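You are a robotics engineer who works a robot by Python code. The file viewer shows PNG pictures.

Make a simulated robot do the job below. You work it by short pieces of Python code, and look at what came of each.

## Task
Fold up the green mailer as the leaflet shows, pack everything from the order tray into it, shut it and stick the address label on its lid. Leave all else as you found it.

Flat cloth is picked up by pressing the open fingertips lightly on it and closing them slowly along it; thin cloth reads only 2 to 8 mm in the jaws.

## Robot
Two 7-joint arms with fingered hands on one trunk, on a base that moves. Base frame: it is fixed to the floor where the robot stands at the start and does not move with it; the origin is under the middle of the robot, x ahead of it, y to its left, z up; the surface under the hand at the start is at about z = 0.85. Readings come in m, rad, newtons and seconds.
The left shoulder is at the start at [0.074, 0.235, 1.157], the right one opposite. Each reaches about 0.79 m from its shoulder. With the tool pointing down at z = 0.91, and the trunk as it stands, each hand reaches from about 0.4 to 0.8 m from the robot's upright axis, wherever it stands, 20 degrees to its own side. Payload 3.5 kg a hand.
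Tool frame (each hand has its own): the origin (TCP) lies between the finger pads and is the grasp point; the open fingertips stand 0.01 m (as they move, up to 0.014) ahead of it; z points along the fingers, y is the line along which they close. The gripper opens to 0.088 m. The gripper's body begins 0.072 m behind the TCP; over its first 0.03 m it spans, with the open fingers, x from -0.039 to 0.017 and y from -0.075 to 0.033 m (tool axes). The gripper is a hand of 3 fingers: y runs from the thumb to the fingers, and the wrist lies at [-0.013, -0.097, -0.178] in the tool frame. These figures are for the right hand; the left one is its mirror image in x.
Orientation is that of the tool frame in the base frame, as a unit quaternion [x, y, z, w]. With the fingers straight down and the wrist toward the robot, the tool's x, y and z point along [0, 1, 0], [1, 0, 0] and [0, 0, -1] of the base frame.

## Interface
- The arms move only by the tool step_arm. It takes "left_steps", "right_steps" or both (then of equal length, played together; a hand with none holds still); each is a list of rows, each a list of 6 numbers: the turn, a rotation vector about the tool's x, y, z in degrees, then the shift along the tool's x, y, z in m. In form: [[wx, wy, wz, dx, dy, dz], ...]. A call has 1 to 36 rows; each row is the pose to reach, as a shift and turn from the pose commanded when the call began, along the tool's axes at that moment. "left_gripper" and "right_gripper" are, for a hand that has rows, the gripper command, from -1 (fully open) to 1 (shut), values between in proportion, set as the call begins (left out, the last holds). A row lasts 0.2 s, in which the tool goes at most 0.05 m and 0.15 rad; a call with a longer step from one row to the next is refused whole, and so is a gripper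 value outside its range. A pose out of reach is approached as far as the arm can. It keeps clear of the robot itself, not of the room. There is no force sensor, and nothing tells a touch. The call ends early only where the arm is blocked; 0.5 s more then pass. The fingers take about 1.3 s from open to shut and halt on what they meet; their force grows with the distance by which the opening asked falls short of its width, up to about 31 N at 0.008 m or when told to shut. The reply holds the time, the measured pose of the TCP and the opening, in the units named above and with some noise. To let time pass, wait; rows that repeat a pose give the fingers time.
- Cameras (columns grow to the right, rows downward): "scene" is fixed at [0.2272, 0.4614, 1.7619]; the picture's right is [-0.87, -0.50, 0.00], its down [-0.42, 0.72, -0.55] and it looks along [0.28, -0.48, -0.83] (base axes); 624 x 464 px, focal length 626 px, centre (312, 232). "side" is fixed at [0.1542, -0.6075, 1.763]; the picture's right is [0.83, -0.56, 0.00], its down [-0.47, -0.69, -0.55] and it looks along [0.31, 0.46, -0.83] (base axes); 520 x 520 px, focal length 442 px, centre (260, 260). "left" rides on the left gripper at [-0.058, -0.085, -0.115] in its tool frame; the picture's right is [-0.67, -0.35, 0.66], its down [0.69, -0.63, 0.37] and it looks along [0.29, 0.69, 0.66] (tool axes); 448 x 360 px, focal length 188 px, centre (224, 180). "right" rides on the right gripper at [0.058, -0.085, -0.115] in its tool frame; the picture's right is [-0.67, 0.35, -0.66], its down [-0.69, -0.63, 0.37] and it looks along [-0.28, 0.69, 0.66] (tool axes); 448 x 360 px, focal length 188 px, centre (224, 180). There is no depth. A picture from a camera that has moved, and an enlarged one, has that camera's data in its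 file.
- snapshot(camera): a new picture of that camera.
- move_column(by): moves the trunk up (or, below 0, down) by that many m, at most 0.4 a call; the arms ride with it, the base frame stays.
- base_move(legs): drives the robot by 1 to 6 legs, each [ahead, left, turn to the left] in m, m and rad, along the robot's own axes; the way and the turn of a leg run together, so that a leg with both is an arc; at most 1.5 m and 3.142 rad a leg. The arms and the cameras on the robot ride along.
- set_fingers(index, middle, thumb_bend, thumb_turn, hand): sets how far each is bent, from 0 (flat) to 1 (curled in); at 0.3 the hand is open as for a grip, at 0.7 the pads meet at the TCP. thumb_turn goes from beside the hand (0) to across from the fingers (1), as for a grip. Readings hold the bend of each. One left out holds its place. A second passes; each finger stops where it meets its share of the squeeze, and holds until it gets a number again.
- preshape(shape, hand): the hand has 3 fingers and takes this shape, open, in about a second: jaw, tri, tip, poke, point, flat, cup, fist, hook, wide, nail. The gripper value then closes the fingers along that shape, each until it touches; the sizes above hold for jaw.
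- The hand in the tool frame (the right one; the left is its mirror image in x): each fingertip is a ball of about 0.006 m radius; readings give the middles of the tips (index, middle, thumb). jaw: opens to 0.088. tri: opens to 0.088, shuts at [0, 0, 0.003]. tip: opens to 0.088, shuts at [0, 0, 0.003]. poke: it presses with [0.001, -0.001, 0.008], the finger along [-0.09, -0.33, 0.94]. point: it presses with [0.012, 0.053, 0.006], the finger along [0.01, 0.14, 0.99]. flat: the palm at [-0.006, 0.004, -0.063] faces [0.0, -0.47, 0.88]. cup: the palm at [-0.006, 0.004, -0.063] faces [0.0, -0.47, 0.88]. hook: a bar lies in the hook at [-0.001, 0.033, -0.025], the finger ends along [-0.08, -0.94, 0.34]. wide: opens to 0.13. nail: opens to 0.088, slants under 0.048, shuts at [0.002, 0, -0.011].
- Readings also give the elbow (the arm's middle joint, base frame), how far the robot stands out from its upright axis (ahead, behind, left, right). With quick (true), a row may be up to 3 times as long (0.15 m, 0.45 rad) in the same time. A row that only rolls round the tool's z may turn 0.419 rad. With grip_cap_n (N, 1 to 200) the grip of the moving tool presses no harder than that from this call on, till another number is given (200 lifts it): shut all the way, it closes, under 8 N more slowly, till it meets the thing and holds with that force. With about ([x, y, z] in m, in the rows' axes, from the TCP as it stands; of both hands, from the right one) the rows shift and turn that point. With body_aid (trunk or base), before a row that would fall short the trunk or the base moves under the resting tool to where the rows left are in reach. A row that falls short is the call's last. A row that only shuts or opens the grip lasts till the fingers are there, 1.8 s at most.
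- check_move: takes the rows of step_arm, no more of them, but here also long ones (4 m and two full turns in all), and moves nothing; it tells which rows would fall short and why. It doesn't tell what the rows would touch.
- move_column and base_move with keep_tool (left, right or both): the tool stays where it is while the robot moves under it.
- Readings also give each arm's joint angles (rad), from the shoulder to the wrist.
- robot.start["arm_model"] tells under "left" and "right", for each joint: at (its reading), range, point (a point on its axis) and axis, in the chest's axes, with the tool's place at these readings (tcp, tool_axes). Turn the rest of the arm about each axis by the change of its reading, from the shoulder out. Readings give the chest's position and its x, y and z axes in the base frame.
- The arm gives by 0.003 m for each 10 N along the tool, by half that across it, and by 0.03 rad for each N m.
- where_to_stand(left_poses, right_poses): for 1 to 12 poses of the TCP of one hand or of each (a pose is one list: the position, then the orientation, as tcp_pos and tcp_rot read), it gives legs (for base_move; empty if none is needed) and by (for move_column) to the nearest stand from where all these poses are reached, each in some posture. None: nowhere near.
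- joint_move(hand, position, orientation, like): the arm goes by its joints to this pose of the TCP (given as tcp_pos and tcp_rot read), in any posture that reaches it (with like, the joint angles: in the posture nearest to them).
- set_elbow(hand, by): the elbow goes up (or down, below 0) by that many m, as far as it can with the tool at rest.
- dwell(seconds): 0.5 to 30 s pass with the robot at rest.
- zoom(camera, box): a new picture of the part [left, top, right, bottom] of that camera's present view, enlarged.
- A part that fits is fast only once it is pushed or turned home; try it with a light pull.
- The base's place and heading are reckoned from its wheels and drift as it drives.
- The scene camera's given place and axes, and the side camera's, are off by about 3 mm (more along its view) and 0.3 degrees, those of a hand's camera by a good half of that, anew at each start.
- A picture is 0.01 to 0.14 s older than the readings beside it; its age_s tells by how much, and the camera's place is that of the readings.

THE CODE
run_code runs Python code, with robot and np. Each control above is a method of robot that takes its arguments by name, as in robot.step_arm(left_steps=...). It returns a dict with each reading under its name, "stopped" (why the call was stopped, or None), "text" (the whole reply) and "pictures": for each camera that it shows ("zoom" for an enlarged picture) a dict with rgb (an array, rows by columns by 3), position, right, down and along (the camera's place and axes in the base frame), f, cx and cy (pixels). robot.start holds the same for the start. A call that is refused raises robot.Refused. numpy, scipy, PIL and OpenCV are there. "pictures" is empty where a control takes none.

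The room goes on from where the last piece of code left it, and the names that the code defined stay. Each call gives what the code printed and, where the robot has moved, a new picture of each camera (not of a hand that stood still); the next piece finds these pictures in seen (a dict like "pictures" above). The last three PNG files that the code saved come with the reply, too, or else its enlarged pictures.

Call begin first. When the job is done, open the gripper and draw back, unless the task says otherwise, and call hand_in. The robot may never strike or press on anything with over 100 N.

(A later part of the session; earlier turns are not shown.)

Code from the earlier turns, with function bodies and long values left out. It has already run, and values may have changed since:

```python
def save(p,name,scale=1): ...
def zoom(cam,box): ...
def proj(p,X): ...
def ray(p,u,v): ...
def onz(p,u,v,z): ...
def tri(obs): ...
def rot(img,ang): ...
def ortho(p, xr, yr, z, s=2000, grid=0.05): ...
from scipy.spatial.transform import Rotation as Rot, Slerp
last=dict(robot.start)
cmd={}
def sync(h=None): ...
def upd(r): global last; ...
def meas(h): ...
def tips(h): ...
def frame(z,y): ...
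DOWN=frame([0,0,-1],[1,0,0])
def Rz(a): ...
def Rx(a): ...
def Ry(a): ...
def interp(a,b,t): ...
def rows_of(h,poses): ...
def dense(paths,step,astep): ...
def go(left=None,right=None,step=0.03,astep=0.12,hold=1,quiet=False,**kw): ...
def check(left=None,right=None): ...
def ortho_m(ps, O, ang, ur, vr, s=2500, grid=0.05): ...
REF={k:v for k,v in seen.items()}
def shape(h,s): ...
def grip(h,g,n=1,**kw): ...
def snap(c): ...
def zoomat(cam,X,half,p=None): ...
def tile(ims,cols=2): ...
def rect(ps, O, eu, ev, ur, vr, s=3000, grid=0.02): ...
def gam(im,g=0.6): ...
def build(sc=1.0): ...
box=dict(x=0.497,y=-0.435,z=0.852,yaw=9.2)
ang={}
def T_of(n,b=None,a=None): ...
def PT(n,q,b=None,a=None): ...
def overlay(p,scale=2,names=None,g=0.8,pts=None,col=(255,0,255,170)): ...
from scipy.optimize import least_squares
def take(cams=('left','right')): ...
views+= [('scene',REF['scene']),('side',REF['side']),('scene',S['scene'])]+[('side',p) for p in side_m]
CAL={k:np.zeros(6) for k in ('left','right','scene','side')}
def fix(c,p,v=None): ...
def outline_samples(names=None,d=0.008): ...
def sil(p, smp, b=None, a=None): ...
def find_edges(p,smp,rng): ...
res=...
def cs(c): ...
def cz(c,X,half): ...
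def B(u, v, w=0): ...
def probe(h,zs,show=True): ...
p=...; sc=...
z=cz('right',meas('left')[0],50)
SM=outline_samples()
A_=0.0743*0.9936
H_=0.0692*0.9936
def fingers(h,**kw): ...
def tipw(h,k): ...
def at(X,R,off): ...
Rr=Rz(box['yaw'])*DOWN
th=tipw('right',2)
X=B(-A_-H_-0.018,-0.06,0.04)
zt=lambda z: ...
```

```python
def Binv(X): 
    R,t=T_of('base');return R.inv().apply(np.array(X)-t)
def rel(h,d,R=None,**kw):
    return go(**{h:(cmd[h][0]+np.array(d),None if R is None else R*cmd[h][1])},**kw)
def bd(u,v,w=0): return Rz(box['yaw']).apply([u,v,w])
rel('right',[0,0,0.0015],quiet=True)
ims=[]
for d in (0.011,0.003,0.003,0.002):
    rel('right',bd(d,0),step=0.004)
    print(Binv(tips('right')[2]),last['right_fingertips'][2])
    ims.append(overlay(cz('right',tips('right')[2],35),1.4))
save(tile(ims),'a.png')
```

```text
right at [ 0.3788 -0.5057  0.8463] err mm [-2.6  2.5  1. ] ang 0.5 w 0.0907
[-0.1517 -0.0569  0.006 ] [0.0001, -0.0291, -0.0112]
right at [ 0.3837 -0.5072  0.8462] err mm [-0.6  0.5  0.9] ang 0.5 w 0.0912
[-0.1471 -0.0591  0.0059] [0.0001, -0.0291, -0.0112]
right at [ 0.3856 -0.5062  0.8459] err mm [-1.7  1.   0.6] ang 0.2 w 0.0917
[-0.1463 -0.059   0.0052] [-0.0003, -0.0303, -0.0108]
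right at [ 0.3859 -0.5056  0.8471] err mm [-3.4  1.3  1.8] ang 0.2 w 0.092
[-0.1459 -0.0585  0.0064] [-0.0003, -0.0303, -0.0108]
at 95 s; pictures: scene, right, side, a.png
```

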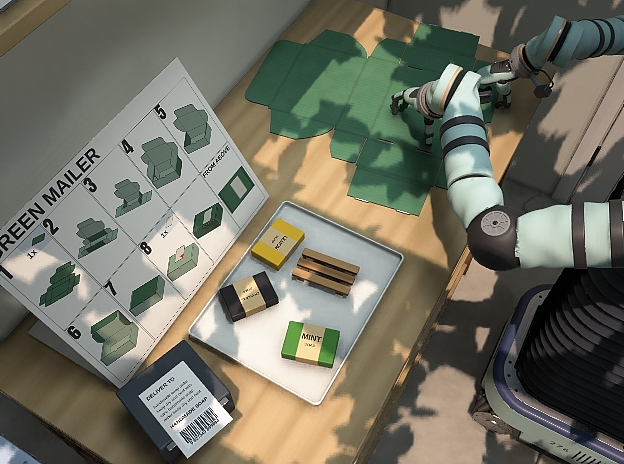

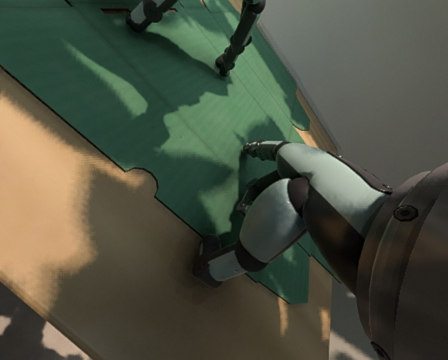

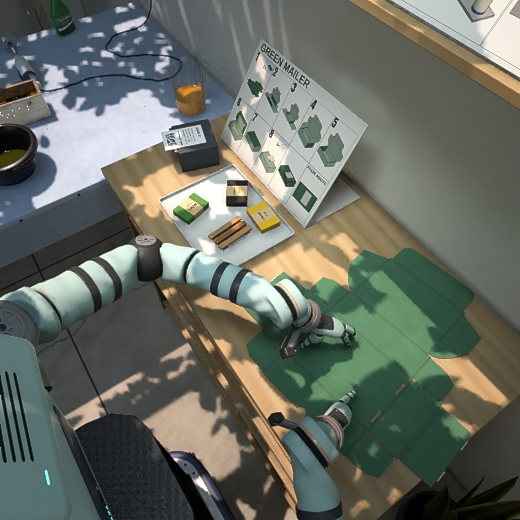

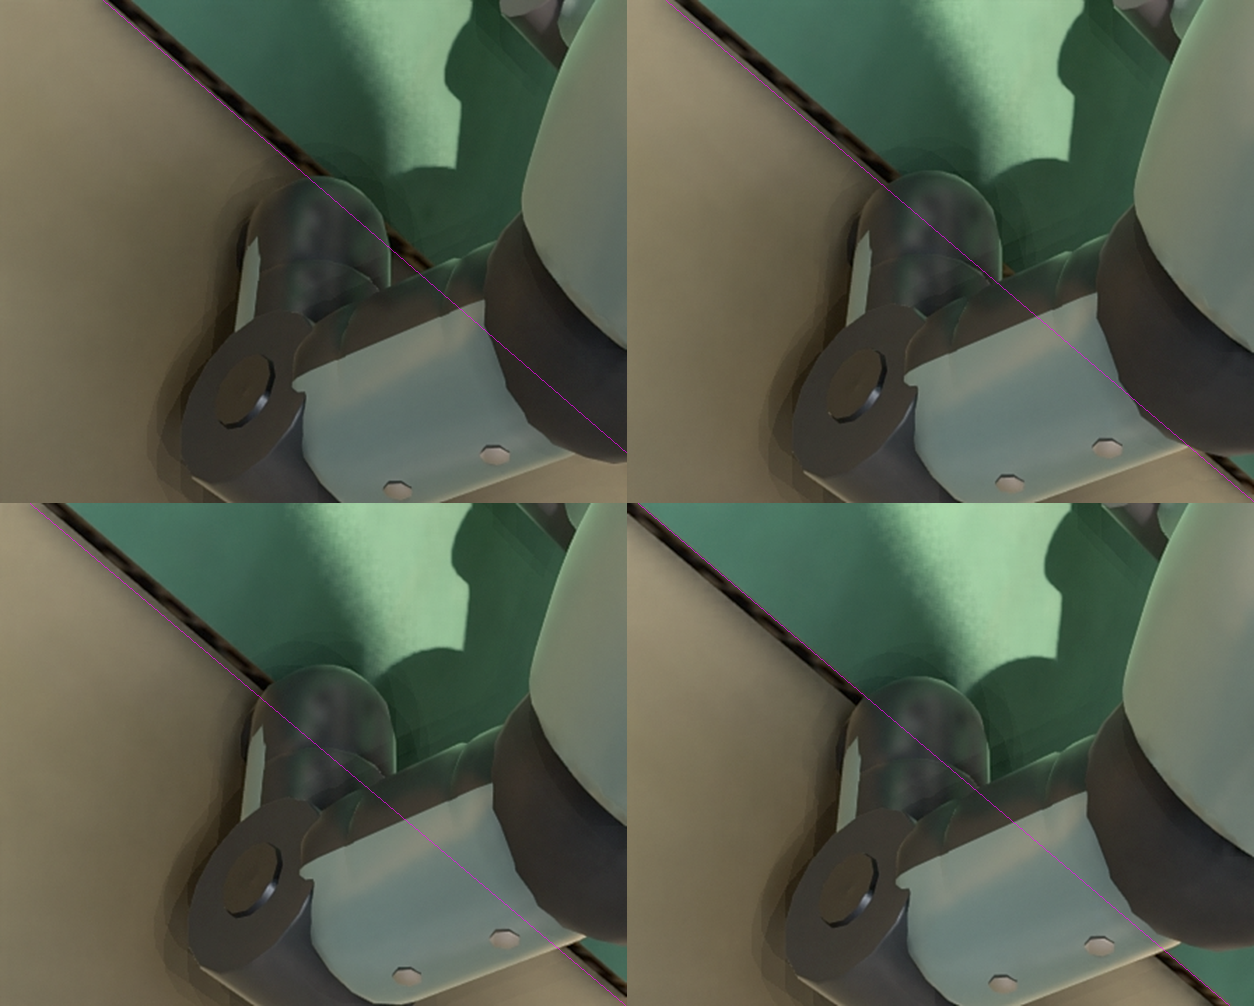

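```python
def cmdtip(h,k): return cmd[h][0]+cmd[h][1].apply(tipw(h,k))
def arc_pts(X0,hp,ax,angs):
    return [np.array(hp)+Rot.from_rotvec(np.array(ax)*np.radians(a)).apply(np.array(X0)-hp) for a in angs]
hp=B(-A_,0,0);ax=bd(0,1)
th=tipw('right',2);X0=cmdtip('right',2);print(Binv(X0))
ims=[]
for a in (5,12):
    go(right=at(arc_pts(X0,hp,ax,[a])[0],cmd['right'][1],th),step=0.003)
    print(Binv(tips('right')[2]),last['right_fingertips'][2])
    ims.append(overlay(cz('right',tips('right')[2],60),1.4))
save(tile(ims),'a.png')
```

```text
[-0.1428 -0.0604  0.0046]
right at [ 0.3883 -0.506   0.8506] err mm [-1.6  0.8 -0.7] ang 0.3 w 0.0919
[-0.1436 -0.0592  0.0099] [-0.0003, -0.0303, -0.0108]
right at [ 0.3893 -0.5049  0.8592] err mm [-2.4  1.6 -0.3] ang 0.3 w 0.0911
[-0.1412 -0.0575  0.0188] [0.0005, -0.0291, -0.0111]
at 97 s; pictures: scene, right, side, a.png
```

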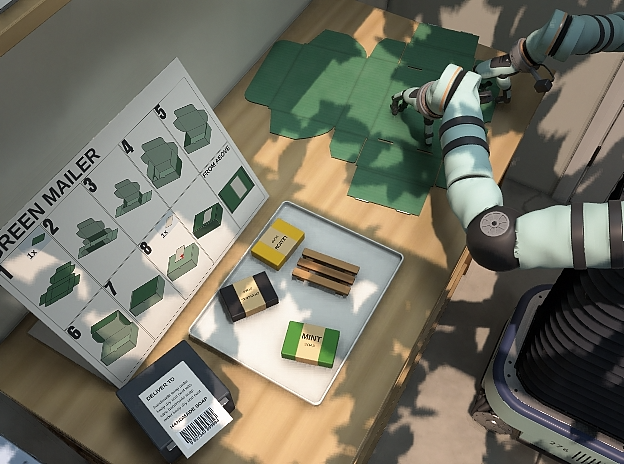

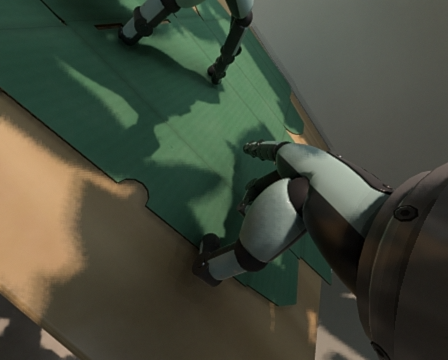

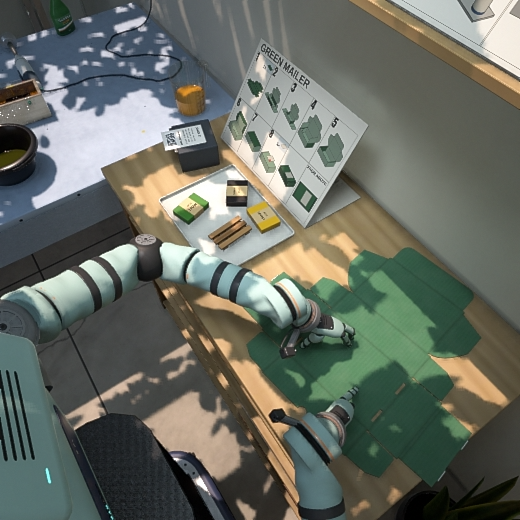

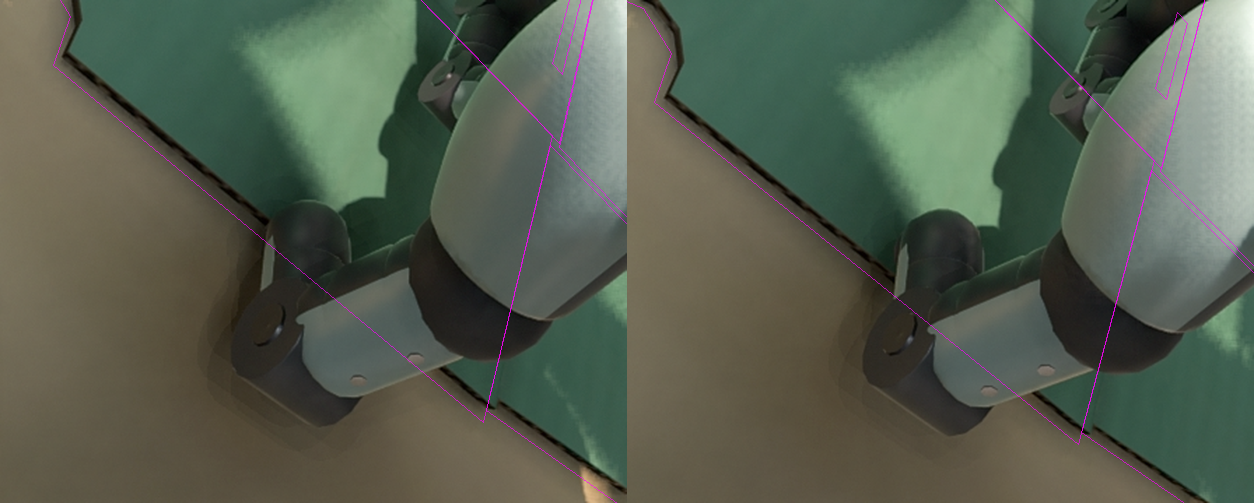

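```python
Rr=cmd['right'][1];th=np.array([0,-0.0291,-0.0112])
go(right=[at(B(-0.156,-0.06,0.02),Rr,th),at(B(-0.156,-0.06,0.0046),Rr,th)],step=0.006)
go(right=at(B(-0.139,-0.06,0.0046),Rr,th),step=0.004)
print(Binv(tips('right')[2]),last['right_fingertips'][2])
X0=B(-0.139,-0.06,0.0046)
ims=[overlay(cz('right',tips('right')[2],60),1.4)]
for a in (5,10,15):
    go(right=at(arc_pts(X0,hp,ax,[a])[0],Rr,th),step=0.003)
    print(Binv(tips('right')[2]),last['right_fingertips'][2])
    ims.append(overlay(cz('right',tips('right')[2],60),1.4))
save(tile(ims),'a.png')
```

```text
right at [ 0.3734 -0.5069  0.8455] err mm [-1.6  2.2  0.6] ang 0.3 w 0.0908
right at [ 0.3898 -0.5057  0.8464] err mm [-2.   0.7  1.5] ang 0.4 w 0.0919
[-0.1412 -0.059   0.0064] [-0.0002, -0.0295, -0.0114]
right at [ 0.3899 -0.5046  0.8505] err mm [-2.5  1.7 -0.1] ang 0.3 w 0.0919
[-0.141  -0.058   0.0104] [-0.0002, -0.0295, -0.0114]
right at [ 0.3937 -0.5064  0.8565] err mm [ 0.1 -0.3  0.4] ang 0.3 w 0.0911
[-0.1374 -0.06    0.0163] [0.0002, -0.0294, -0.0113]
right at [ 0.3939 -0.5035  0.8626] err mm [-1.3  2.4  1. ] ang 0.3 w 0.0911
[-0.1368 -0.0571  0.0224] [0.0002, -0.0294, -0.0113]
at 103 s; pictures: scene, right, side, a.png
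```

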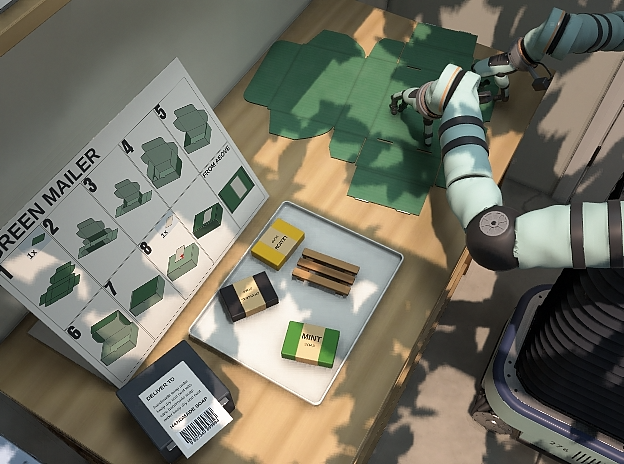

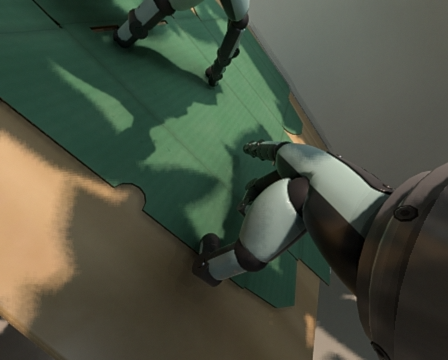

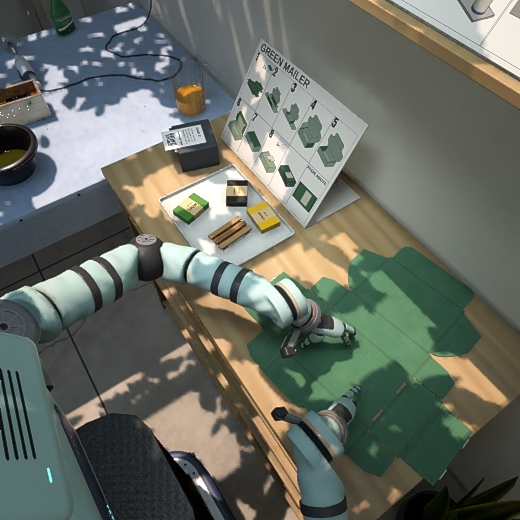

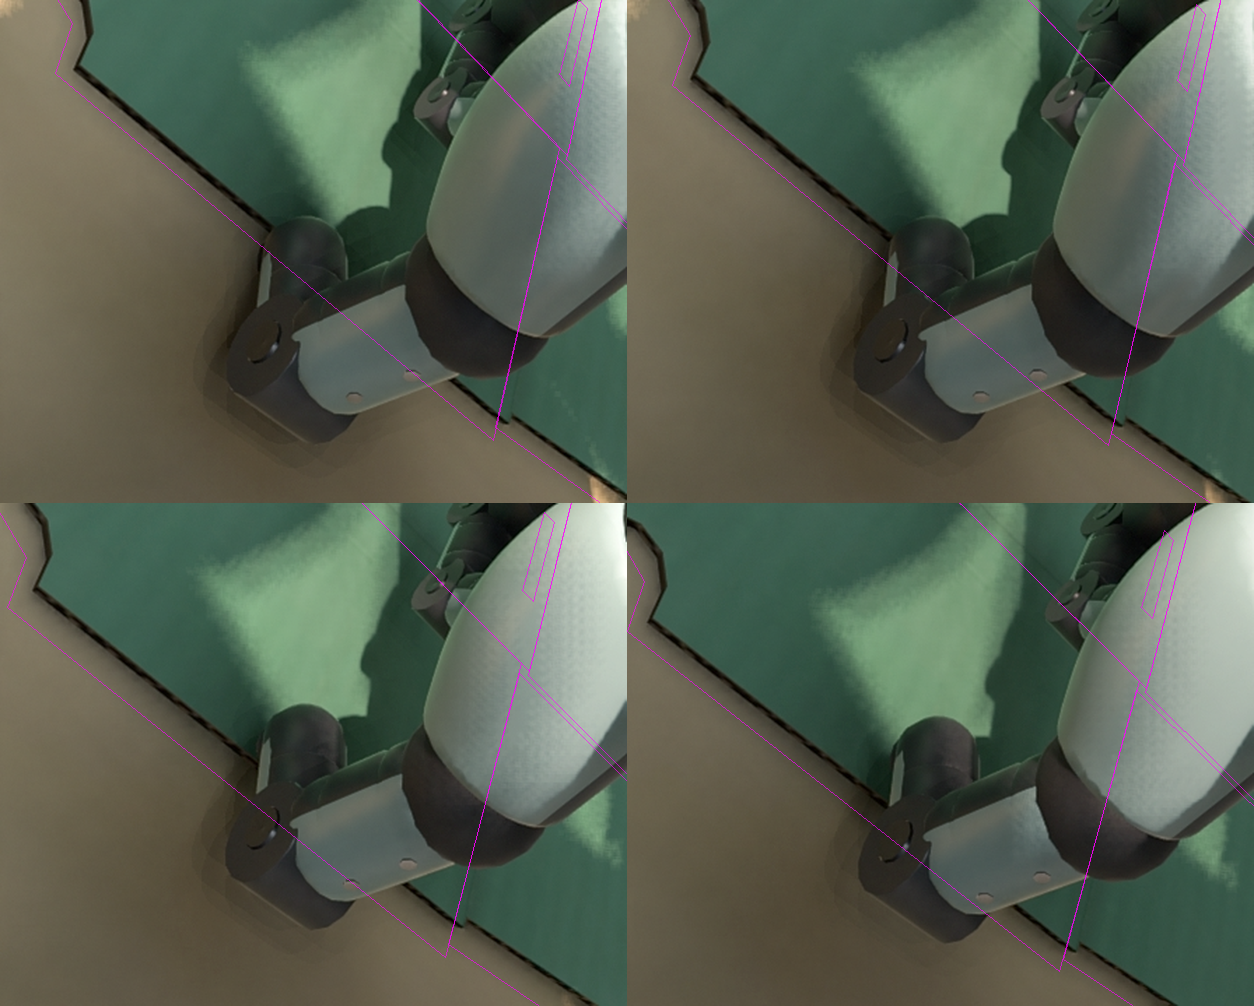

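```python
print('left',meas('left')[0],cmd['left'][0],tips('left'))
go(right=[(cmd['right'][0]+[0,0,0.06],None),([0.42,-0.58,0.98],Rz(20)*Ry(10)*DOWN)])
shape('right','jaw')
def fit_edges(cams=('left','right','scene','side'),free=('x','y','yaw'),names=None,rngs=(0.012,0.004),pics=None,verbose=True):
    smp=outline_samples(names)
    pics=pics or [cs(c) for c in cams]
    for rng in rngs:
        obs=[]
        for p in pics:
            i,q=find_edges(p,smp,rng)
            if len(i)>2: obs.append((p,[smp[k] for k in i],q))
        def unpack(x):
            b=dict(box);a=dict(ang)
            for k,v in zip(free,x): (b if k in ('x','y','z','yaw','pitch','roll') else a)[k]=float(v)
            return b,a
        def rs(x):
            b,a=unpack(x);out=[]
            for p,sm,q in obs:
                u,nrm,dep=sil(p,sm,b,a);out.append(((u-q)*nrm).sum(1)*dep/p['f']*1000)
            return np.concatenate(out)
        x0=np.array([box.get(k,ang.get(k,0)) for k in free],float)
        o=least_squares(rs,x0,loss='soft_l1',f_scale=0.7,x_scale=[0.001 if k in 'xyz' else 0.5 for k in free])
        b,a=unpack(o.x);box.update(b);ang.update(a)
    if verbose: print({k:round(float(v),4) for k,v in box.items()},{k:round(v,1) for k,v in ang.items()},'med %.2f'%np.median(abs(o.fun)),[len(q) for _,_,q in obs])
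    return pics
pics=fit_edges()
print('left',meas('left')[0],cmd['left'][0],tips('left'))
```

```text
left [ 0.4822 -0.3706  0.8613] [ 0.481  -0.3701  0.858 ] [[ 0.5221 -0.3996  0.86  ]
 [ 0.5295 -0.3872  0.8589]
 [ 0.4386 -0.3457  0.8597]]
right at [ 0.419  -0.5796  0.9804] err mm [-1.   0.4  0.4] ang 0.4 w 0.0911
right jaw [0.3, 0.36, 0.36, 0.97] [[0.0055, 0.051, 0.0018], [-0.009, 0.0432, 0.0045], [0.0009, -0.0491, 0.0008]] 0.0768
{'x': 0.4936, 'y': -0.429, 'z': 0.8515, 'yaw': 9.8923} {} med 0.34 [44, 66, 139, 116]
left [ 0.4817 -0.3702  0.8617] [ 0.481  -0.3701  0.858 ] [[ 0.5216 -0.3992  0.8605]
 [ 0.5296 -0.387   0.858 ]
 [ 0.4381 -0.3453  0.86  ]]
at 106 s; pictures: scene, right, side
```

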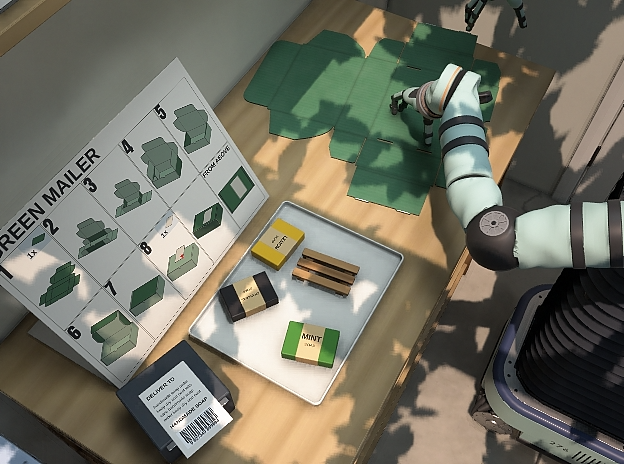

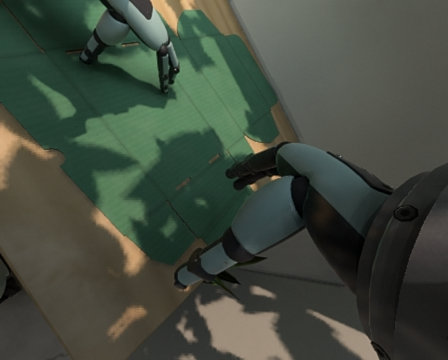

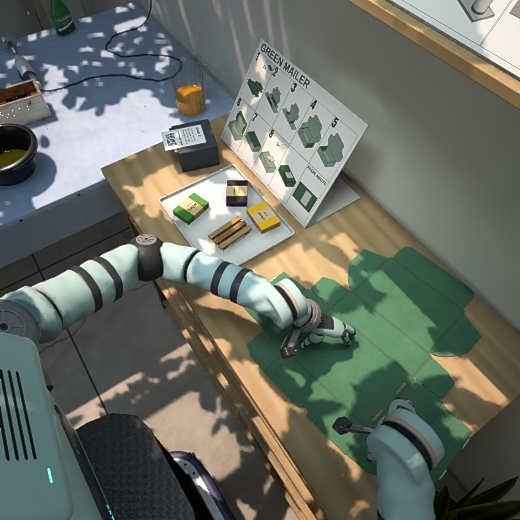

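```python
def slide(h,x,y,yaw,step=0.012):
    hs=[h] if isinstance(h,str) else h
    R=Rz(yaw-box['yaw']);c0=np.array([box['x'],box['y'],0]);c1=np.array([x,y,0])
    ok=go(**{k:(c1+R.apply(cmd[k][0]-c0),R*cmd[k][1]) for k in hs},step=step,astep=0.04)
    box.update(x=x,y=y,yaw=yaw);return ok
rel('left',[0,0,-0.001])
slide('left',0.45,-0.425,5)
pics=fit_edges(rngs=(0.02,0.008,0.004))
```

```text
left at [ 0.482  -0.3705  0.862 ] err mm [ 1.  -0.4  5. ] ang 0.6 w 0.0873
left at [ 0.4429 -0.3668  0.8605] err mm [ 0.4 -1.6  3.5] ang 0.9 w 0.0878
{'x': 0.4933, 'y': -0.4291, 'z': 0.8515, 'yaw': 9.8971} {} med 0.32 [49, 71, 135, 116]
at 108 s; pictures: scene, left, side
```

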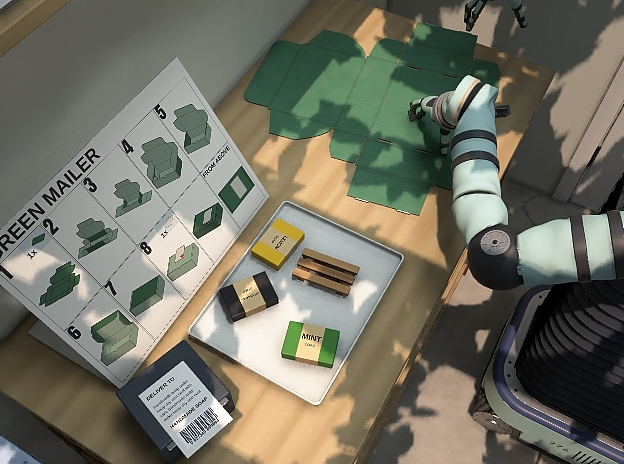

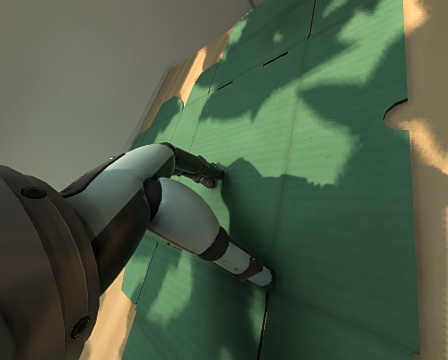

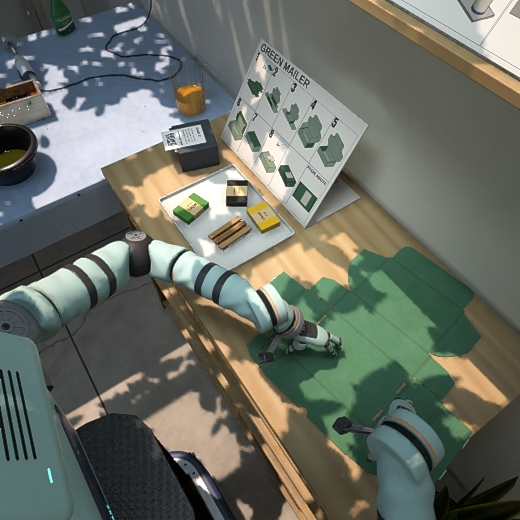

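```python
def wait(t=0.5): upd(robot.dwell(seconds=t))
rel('left',[0,0,0.04]);shape('left','wide');wait(1.0);print(last['left_fingertips'])
tw=np.array(last['left_fingertips'])
go(left=(B(0.03,0.02,0.03),Rz(-30)*DOWN))
zc=0.8595+tw[:,2].max()
probe('left',[zc+0.004,zc,zc-0.002,zc-0.004])
save(overlay(cz('right',meas('left')[0],70),2.5,pts=tips('left')),'a.png')
```

```text
left at [ 0.4437 -0.3644  0.8979] err mm [1.2 0.8 0.9] ang 0.4 w 0.0879
left wide [0.13, 0.17, 0.0, 1.0] [[-0.0048, 0.0688, -0.008], [0.0086, 0.0694, -0.0093], [0.0011, -0.0704, -0.0121]] 0.1187
[[-0.006, 0.0699, -0.0124], [0.0082, 0.0711, -0.0111], [0.0006, -0.0708, -0.0124]]
left at [ 0.5199 -0.4036  0.8842] err mm [0.5 0.7 2.7] ang 0.3 w 0.1299
cmd 0.8524 meas 0.8533 err [-0.3  0.5  0.9] tips z [0.8658 0.8644 0.8656] [ 0.0699  0.0711 -0.0708] [0.13, 0.15, 0.0, 1.0]
cmd 0.8484 meas 0.8496 err [ 2.2 -0.6  1.2] tips z [0.8621 0.8607 0.8619] [ 0.0699  0.0711 -0.0708] [0.13, 0.15, 0.0, 1.0]
cmd 0.8464 meas 0.8472 err [ 0.8 -1.4  0.8] tips z [0.8599 0.8586 0.8593] [ 0.0699  0.0711 -0.0708] [0.13, 0.15, 0.0, 1.0]
cmd 0.8444 meas 0.8474 err [ 0.5 -1.   3. ] tips z [0.8601 0.8586 0.8596] [ 0.0699  0.0715 -0.0708] [0.13, 0.15, 0.0, 1.0]
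at 115 s; pictures: scene, left, side, a.png
```

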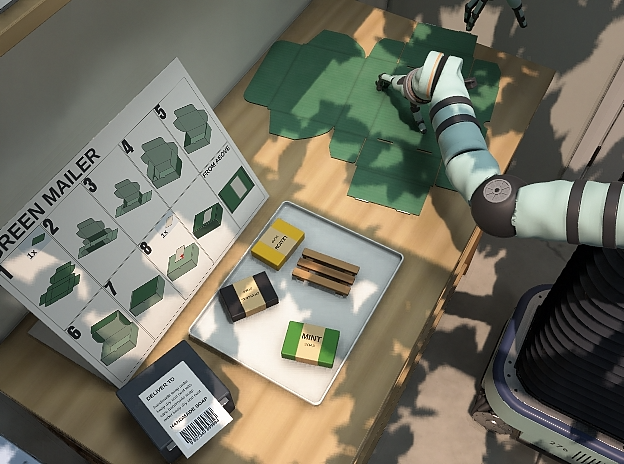

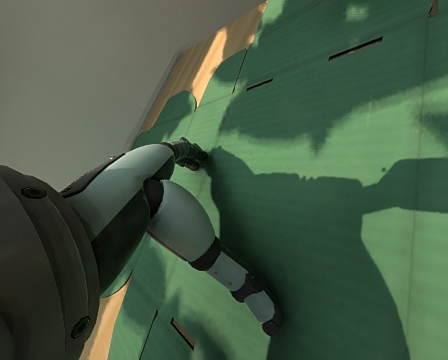

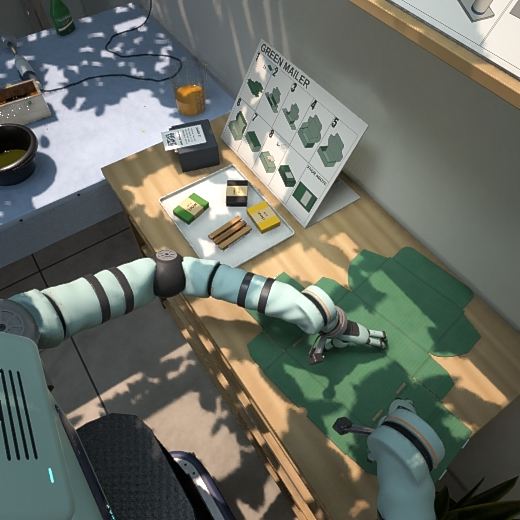

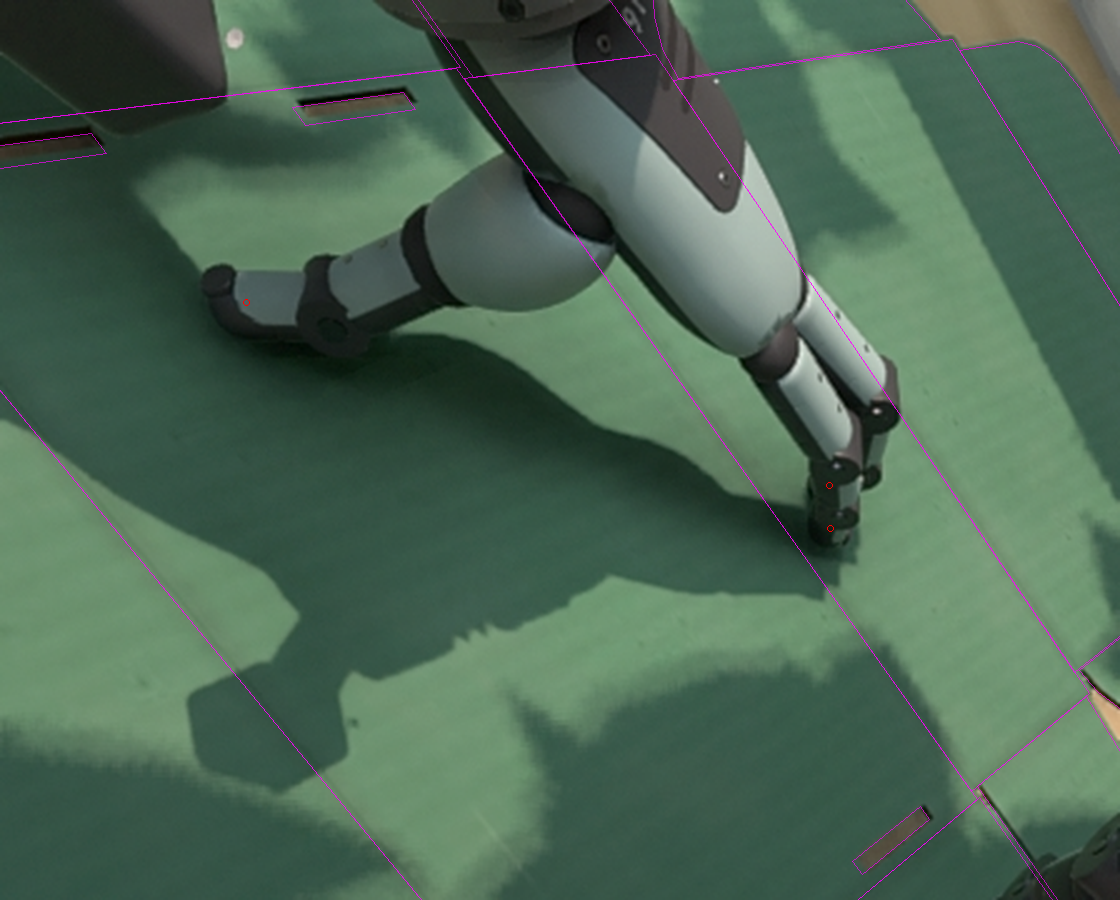

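```python
rel('left',[0,0,-0.001],quiet=True)
slide('left',0.465,-0.427,7)
pics=fit_edges(rngs=(0.02,0.008,0.004))
```

```text
left at [ 0.4939 -0.4056  0.8465] err mm [ 1.6 -2.1  3.1] ang 0.6 w 0.1299
{'x': 0.4929, 'y': -0.4291, 'z': 0.8515, 'yaw': 9.8685} {} med 0.28 [40, 72, 145, 117]
at 117 s; pictures: scene, left, side
```

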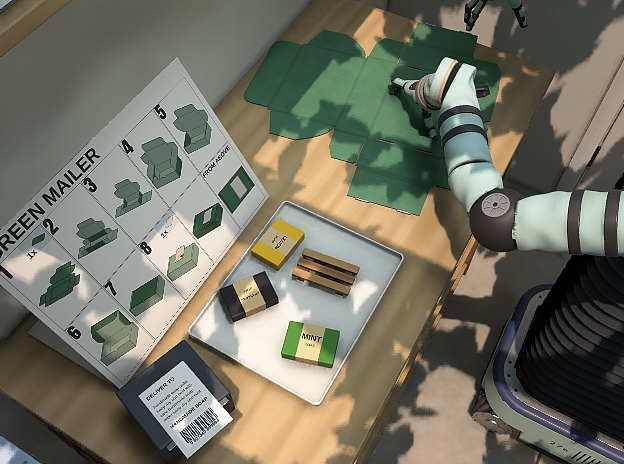

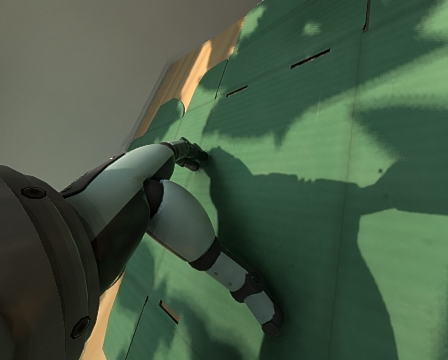

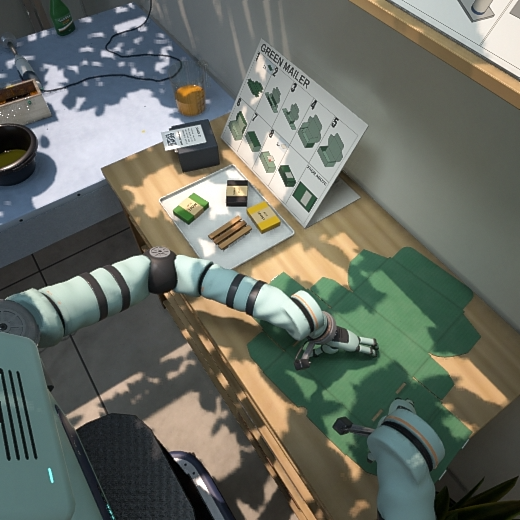

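```python
rel('left',[0,0,0.05],quiet=True);shape('left','jaw');shape('right','jaw');wait(1)
thl=tipw('left',2);thr=tipw('right',2);print(thl,thr)
Rl=Rz(0)*Ry(-15)*DOWN;Rr=Rz(10)*Ry(-15)*DOWN
XL=B(0.087,0.194,0.0);XR=B(0.087,-0.194,0.0)
print(check(left=at(XL+[0,0,0.005],Rl,thl),right=at(XR+[0,0,0.005],Rr,thr)))
go(left=at(XL+[0,0,0.05],Rl,thl),right=at(XR+[0,0,0.05],Rr,thr))
go(left=at(XL+[0,0,0.010],Rl,thl),right=at(XR+[0,0,0.010],Rr,thr),step=0.015)
print(Binv(tips('left')),Binv(tips('right')))
go(left=at(XL+[0,0,0.003],Rl,thl),right=at(XR+[0,0,0.003],Rr,thr),step=0.004)
print(Binv(tips('left')),Binv(tips('right')))
save(tile([overlay(cz(h,tips(h)[2],45),1.5) for h in('left','right')]),'a.png')
```

```text
left jaw [0.3, 0.29, 0.25, 0.97] [[-0.005, 0.0511, 0.002], [0.0097, 0.0514, 0.0029], [-0.0015, -0.0516, 0.001]] 0.0866
right jaw [0.3, 0.3, 0.27, 0.97] [[0.0042, 0.0495, 0.0014], [-0.0088, 0.0492, 0.004], [-0.0003, -0.0498, 0.0009]] 0.0848
[-0.0002 -0.0502  0.0006] [-0.0003 -0.0498  0.0009]
every row is in reach
left fingertips at the last pose, as now bent (base frame): [[0.642, -0.228, 0.882], [0.643, -0.214, 0.881], [0.546, -0.223, 0.857]]
right fingertips at the last pose, as now bent (base frame): [[0.704, -0.584, 0.881], [0.706, -0.598, 0.879], [0.609, -0.605, 0.856]]
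left at [ 0.5953 -0.2218  0.9165] err mm [1.6 1.  1.4] ang 0.3 w 0.0864
right at [ 0.6569 -0.5957  0.9134] err mm [-2.1  1.  -1.9] ang 0.5 w 0.0847
left at [ 0.5938 -0.2214  0.8757] err mm [0.1 1.4 0.6] ang 0.3 w 0.0864
right at [ 0.6571 -0.5975  0.8741] err mm [-1.9 -0.8 -1.2] ang 0.5 w 0.0847
[[0.1817 0.1744 0.0348]
 [0.1857 0.1875 0.0337]
 [0.0872 0.1953 0.0108]] [[ 0.1812 -0.1901  0.0337]
 [ 0.1813 -0.2035  0.0317]
 [ 0.0849 -0.1942  0.0092]]
left at [ 0.5931 -0.2234  0.8693] err mm [-0.6 -0.6  1.2] ang 0.3 w 0.0864
right at [ 0.6565 -0.5961  0.8701] err mm [-2.5  0.6  1.8] ang 0.3 w 0.0845
[[0.1806 0.1725 0.0284]
 [0.1846 0.1856 0.0273]
 [0.0862 0.1934 0.0044]] [[ 0.1807 -0.1885  0.0299]
 [ 0.1809 -0.2019  0.0279]
 [ 0.084  -0.1937  0.0044]]
at 126 s; pictures: scene, right, left, side, a.png
```

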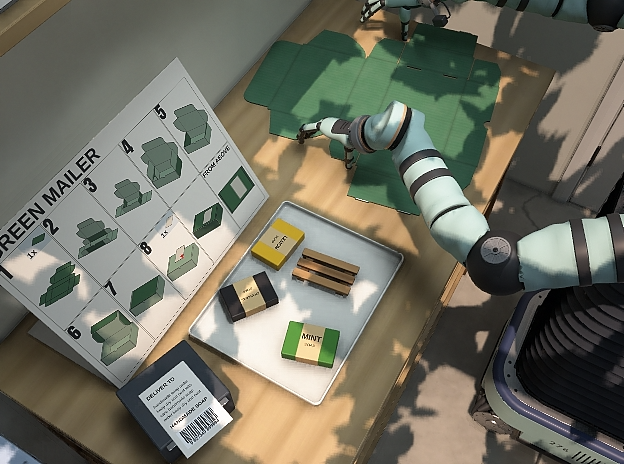

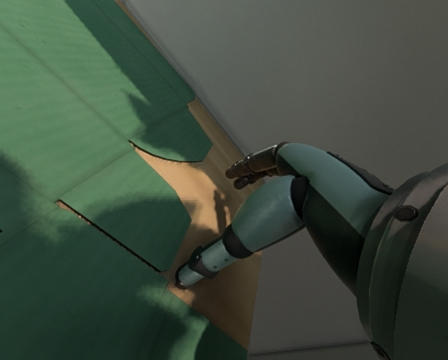

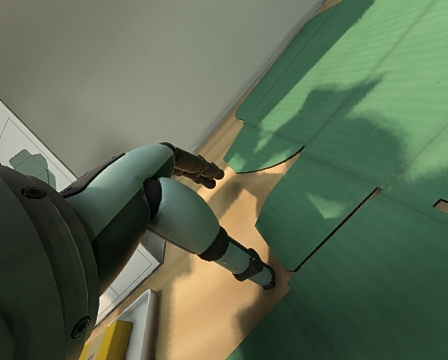

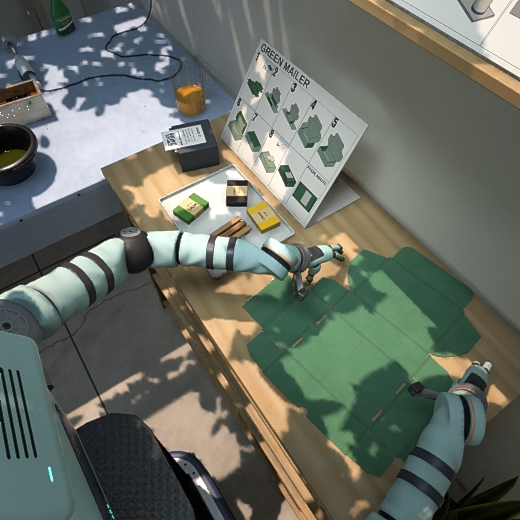

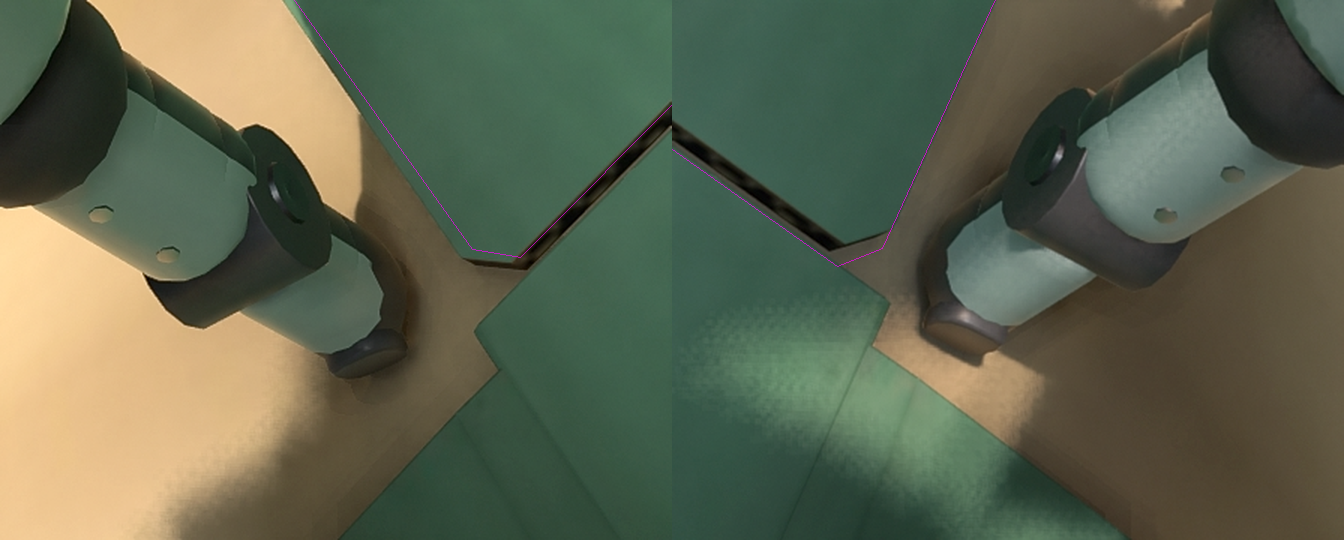

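```python
go(left=at(B(0.078,0.193,0.003),Rl,thl),right=at(B(0.078,-0.193,0.003),Rr,thr),step=0.005)
slide(['left','right'],0.45,-0.425,5)
pics=fit_edges(rngs=(0.02,0.008,0.004))
print(Binv(tips('left')[2]),Binv(tips('right')[2]))
```

```text
left at [ 0.5854 -0.2245  0.8709] err mm [0.4 0.9 2.8] ang 0.4 w 0.0797
right at [ 0.6488 -0.597   0.8702] err mm [-1.1  0.2  1.9] ang 0.7 w 0.0803
left at [ 0.5589 -0.2295  0.8695] err mm [-0.2  0.3  1.4] ang 0.5 w 0.0756
right at [ 0.5902 -0.6056  0.8695] err mm [-2.   0.3  1.2] ang 0.4 w 0.0786
{'x': 0.4545, 'y': -0.4258, 'z': 0.8515, 'yaw': 4.1429} {} med 0.28 [40, 41, 125, 122]
[0.0763 0.1938 0.0073] [ 0.0787 -0.1891  0.0057]
at 131 s; pictures: scene, right, left, side
```

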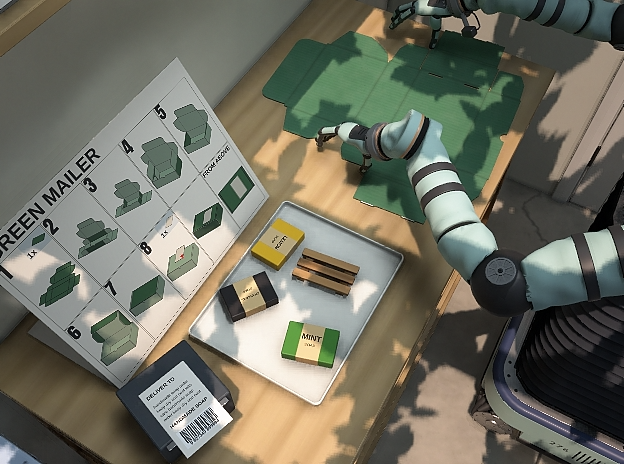

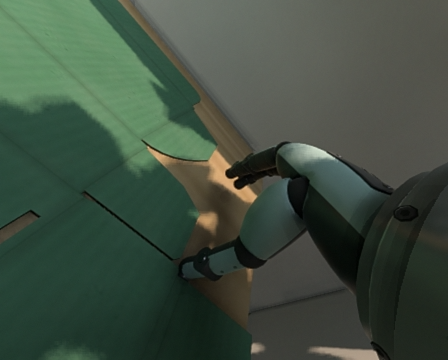

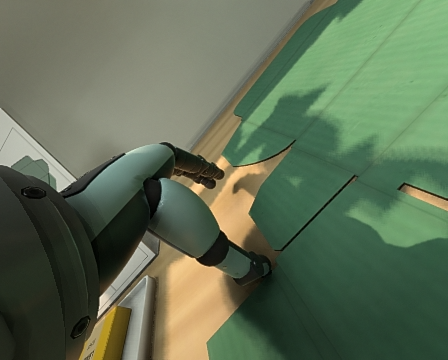

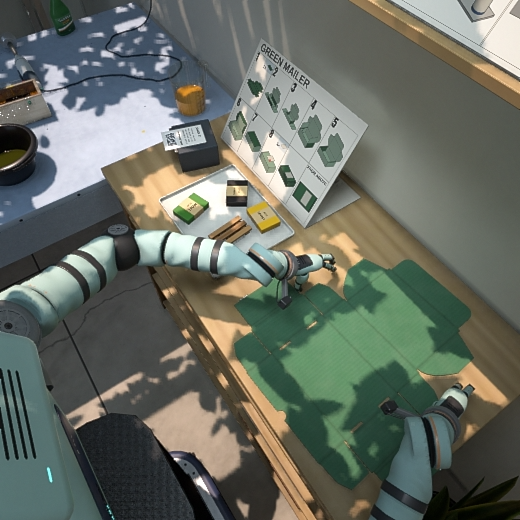

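```python
slide(['left','right'],0.385,-0.42,0)
pics=fit_edges(rngs=(0.02,0.008,0.004))
print(Binv(tips('left')[2]),Binv(tips('right')[2]))
go(left=(cmd['left'][0]+[0.004,0,0.05],None),right=(cmd['right'][0]+[0.004,0,0.05],None))
pics=fit_edges(rngs=(0.008,0.004))
```

```text
left at [ 0.504  -0.2328  0.8691] err mm [ 0.5 -0.7  1. ] ang 0.7 w 0.0758
right at [ 0.5073 -0.6099  0.8692] err mm [-2.  -0.3  0.9] ang 0.4 w 0.0808
{'x': 0.3836, 'y': -0.4176, 'z': 0.8515, 'yaw': 0.2417} {} med 0.32 [63, 55, 107, 99]
[0.0784 0.1908 0.006 ] [ 0.0782 -0.1901  0.0057]
left at [ 0.5089 -0.2309  0.9169] err mm [ 1.4  1.2 -1.2] ang 0.5 w 0.0804
right at [ 0.5104 -0.6082  0.9185] err mm [-2.9  1.4  0.2] ang 0.4 w 0.0857
{'x': 0.3836, 'y': -0.4175, 'z': 0.8515, 'yaw': 0.2841} {} med 0.28 [70, 65, 125, 105]
at 143 s; pictures: scene, right, left, side
```

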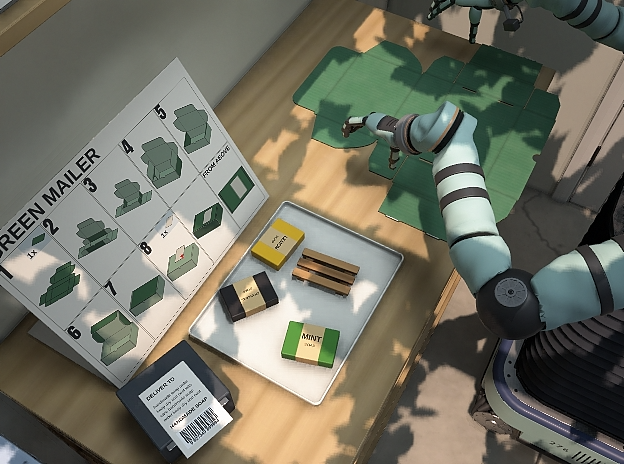

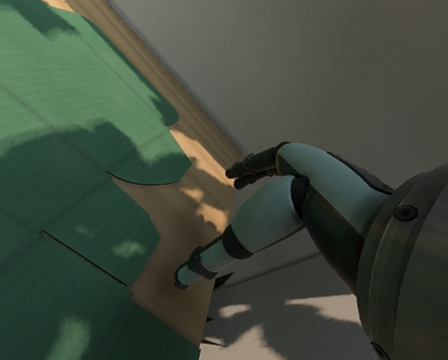

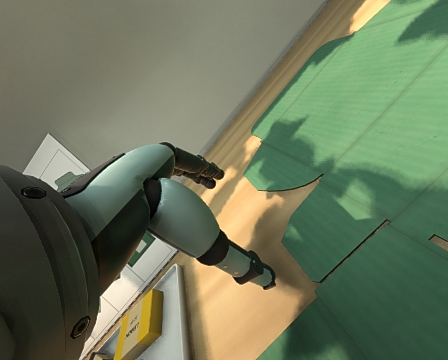

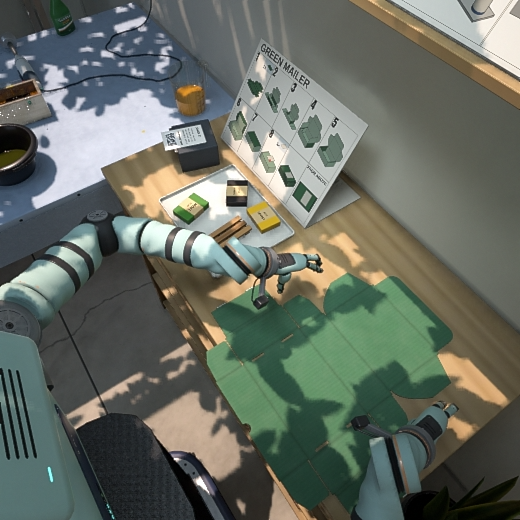

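```python
Rl=Rz(-65)*DOWN
def hold_z(h,R,press=0.004):
    t=R.apply(np.array(last[h+'_fingertips']))[:,2].min()
    return 0.8590-t-press
shape('right','nail');grip('right',0.0);fingers('right',index=0.05);wait(1)
th=tipw('right',2);print(last['right_fingertips'])
Rr=Rz(0)*DOWN
X=B(-A_-H_-0.022,-0.05,-0.016)
HL=B(0.005,0.07,0.03)
print(check(left=(HL,Rl),right=[at(X+[0,0,0.08],Rr,th),at(X,Rr,th)]))
```

```text
right nail [0.31, 0.9, 0.3, 0.97] [[0.0007, 0.0494, 0.0023], [-0.0068, -0.0029, -0.0347], [0.0001, -0.0501, 0.0005]] 0.0828
right grip 0.0 [0.57, 0.93, 0.38, 1.0] [[0.0, 0.0268, -0.0099], [-0.007, -0.0029, -0.0403], [0.0004, -0.0292, -0.011]] 0.0429
right [0.25, 0.93, 0.38, 1.0] [[0.008, 0.0592, -0.0077], [-0.007, -0.0029, -0.0403], [0.0004, -0.0292, -0.011]]
[[0.0088, 0.0754, -0.0161], [-0.007, -0.0029, -0.0403], [0.0004, -0.0292, -0.011]]
Traceback (most recent call last):
  File "code31", line 11, in <module>
    print(check(left=(HL,Rl),right=[at(X+[0,0,0.08],Rr,th),at(X,Rr,th)]))
          ~~~~~^^^^^^^^^^^^^^^^^^^^^^^^^^^^^^^^^^^^^^^^^^^^^^^^^^^^^^^^^
  File "code6", line 62, in check
    r=robot.check_move(**{h+'_steps':rows_of(h,[(np.array(p,float),R) for p,R in v]) for h,v in paths.items()})
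Refused: give rows for one hand, or as many for the one as for the other
at 152 s; pictures: scene, right, side
```

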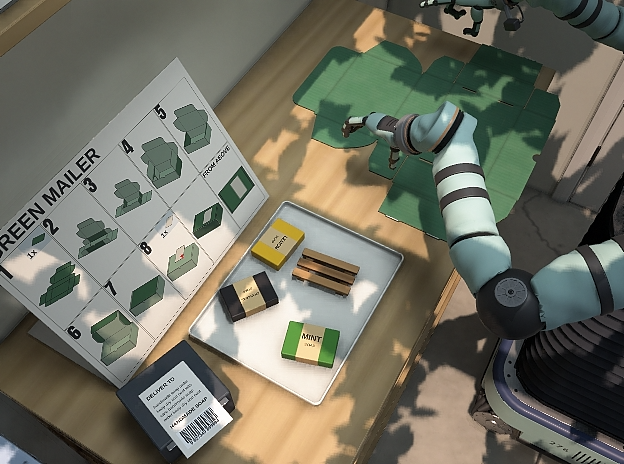

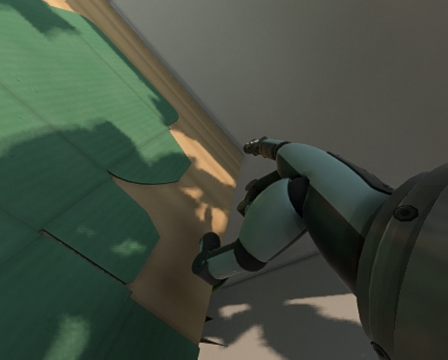

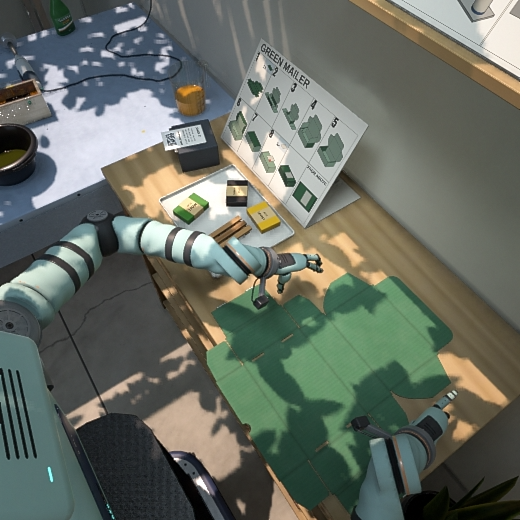

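```python
def check(left=None,right=None):
    paths={h:(v if isinstance(v,list) else [v]) for h,v in (('left',left),('right',right)) if v is not None}
    n=max(len(v) for v in paths.values())
    r=robot.check_move(**{h+'_steps':rows_of(h,[(np.array(p,float),R) for p,R in v+[v[-1]]*(n-len(v))]) for h,v in paths.items()})
    return '\n'.join(l for l in r['text'].split('\n') if 'fingertips at' not in l)
DRIFT=[Rot.identity(),np.zeros(3)]
_fix=fix
def fix(c,p,v=None):
    q=_fix(c,p,v)
    if c in('scene','side'):
        R,t=DRIFT;q={**q,'position':R.apply(q['position'])+t,**{k:R.apply(q[k]) for k in('right','down','along')}}
    return q
def reregister(names=None):
    fit_edges(cams=('scene','side'),names=names,rngs=(0.008,0.004));b0=dict(box)
    fit_edges(cams=('left','right'),names=names,rngs=(0.010,0.004))
    R=Rz(box['yaw']-b0['yaw']);t=np.array([box['x'],box['y'],0])-R.apply([b0['x'],b0['y'],0])
    DRIFT[0]=R*DRIFT[0];DRIFT[1]=R.apply(DRIFT[1])+t
fingers('right',middle=0.05)
go(left=([0.50,-0.26,0.97],Rz(-25)*Ry(10)*DOWN),right=([0.50,-0.58,0.97],Rz(25)*Ry(10)*DOWN))
r=upd(robot.base_move(legs=[[-0.12,0,0]]));wait(1);sync();print(last['robot x, y, heading'])
reregister()
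```

```text
right [0.05, 0.68, 0.38, 1.0] [[0.0088, 0.0754, -0.0161], [-0.0084, 0.0186, -0.0093], [0.0004, -0.0292, -0.011]]
left at [ 0.5009 -0.2595  0.971 ] err mm [0.9 0.5 1. ] ang 0.5 w 0.0804
right at [ 0.4993 -0.5794  0.9712] err mm [-0.7  0.6  1.2] ang 0.2 w 0.0908
[-0.2146, -0.4129, 0.012]
{'x': 0.3835, 'y': -0.4174, 'z': 0.8515, 'yaw': 0.2011} {} med 0.27 [140, 101]
{'x': 0.382, 'y': -0.4164, 'z': 0.8515, 'yaw': 0.1948} {} med 0.89 [86, 74]
at 163 s; pictures: scene, right, left, side
```

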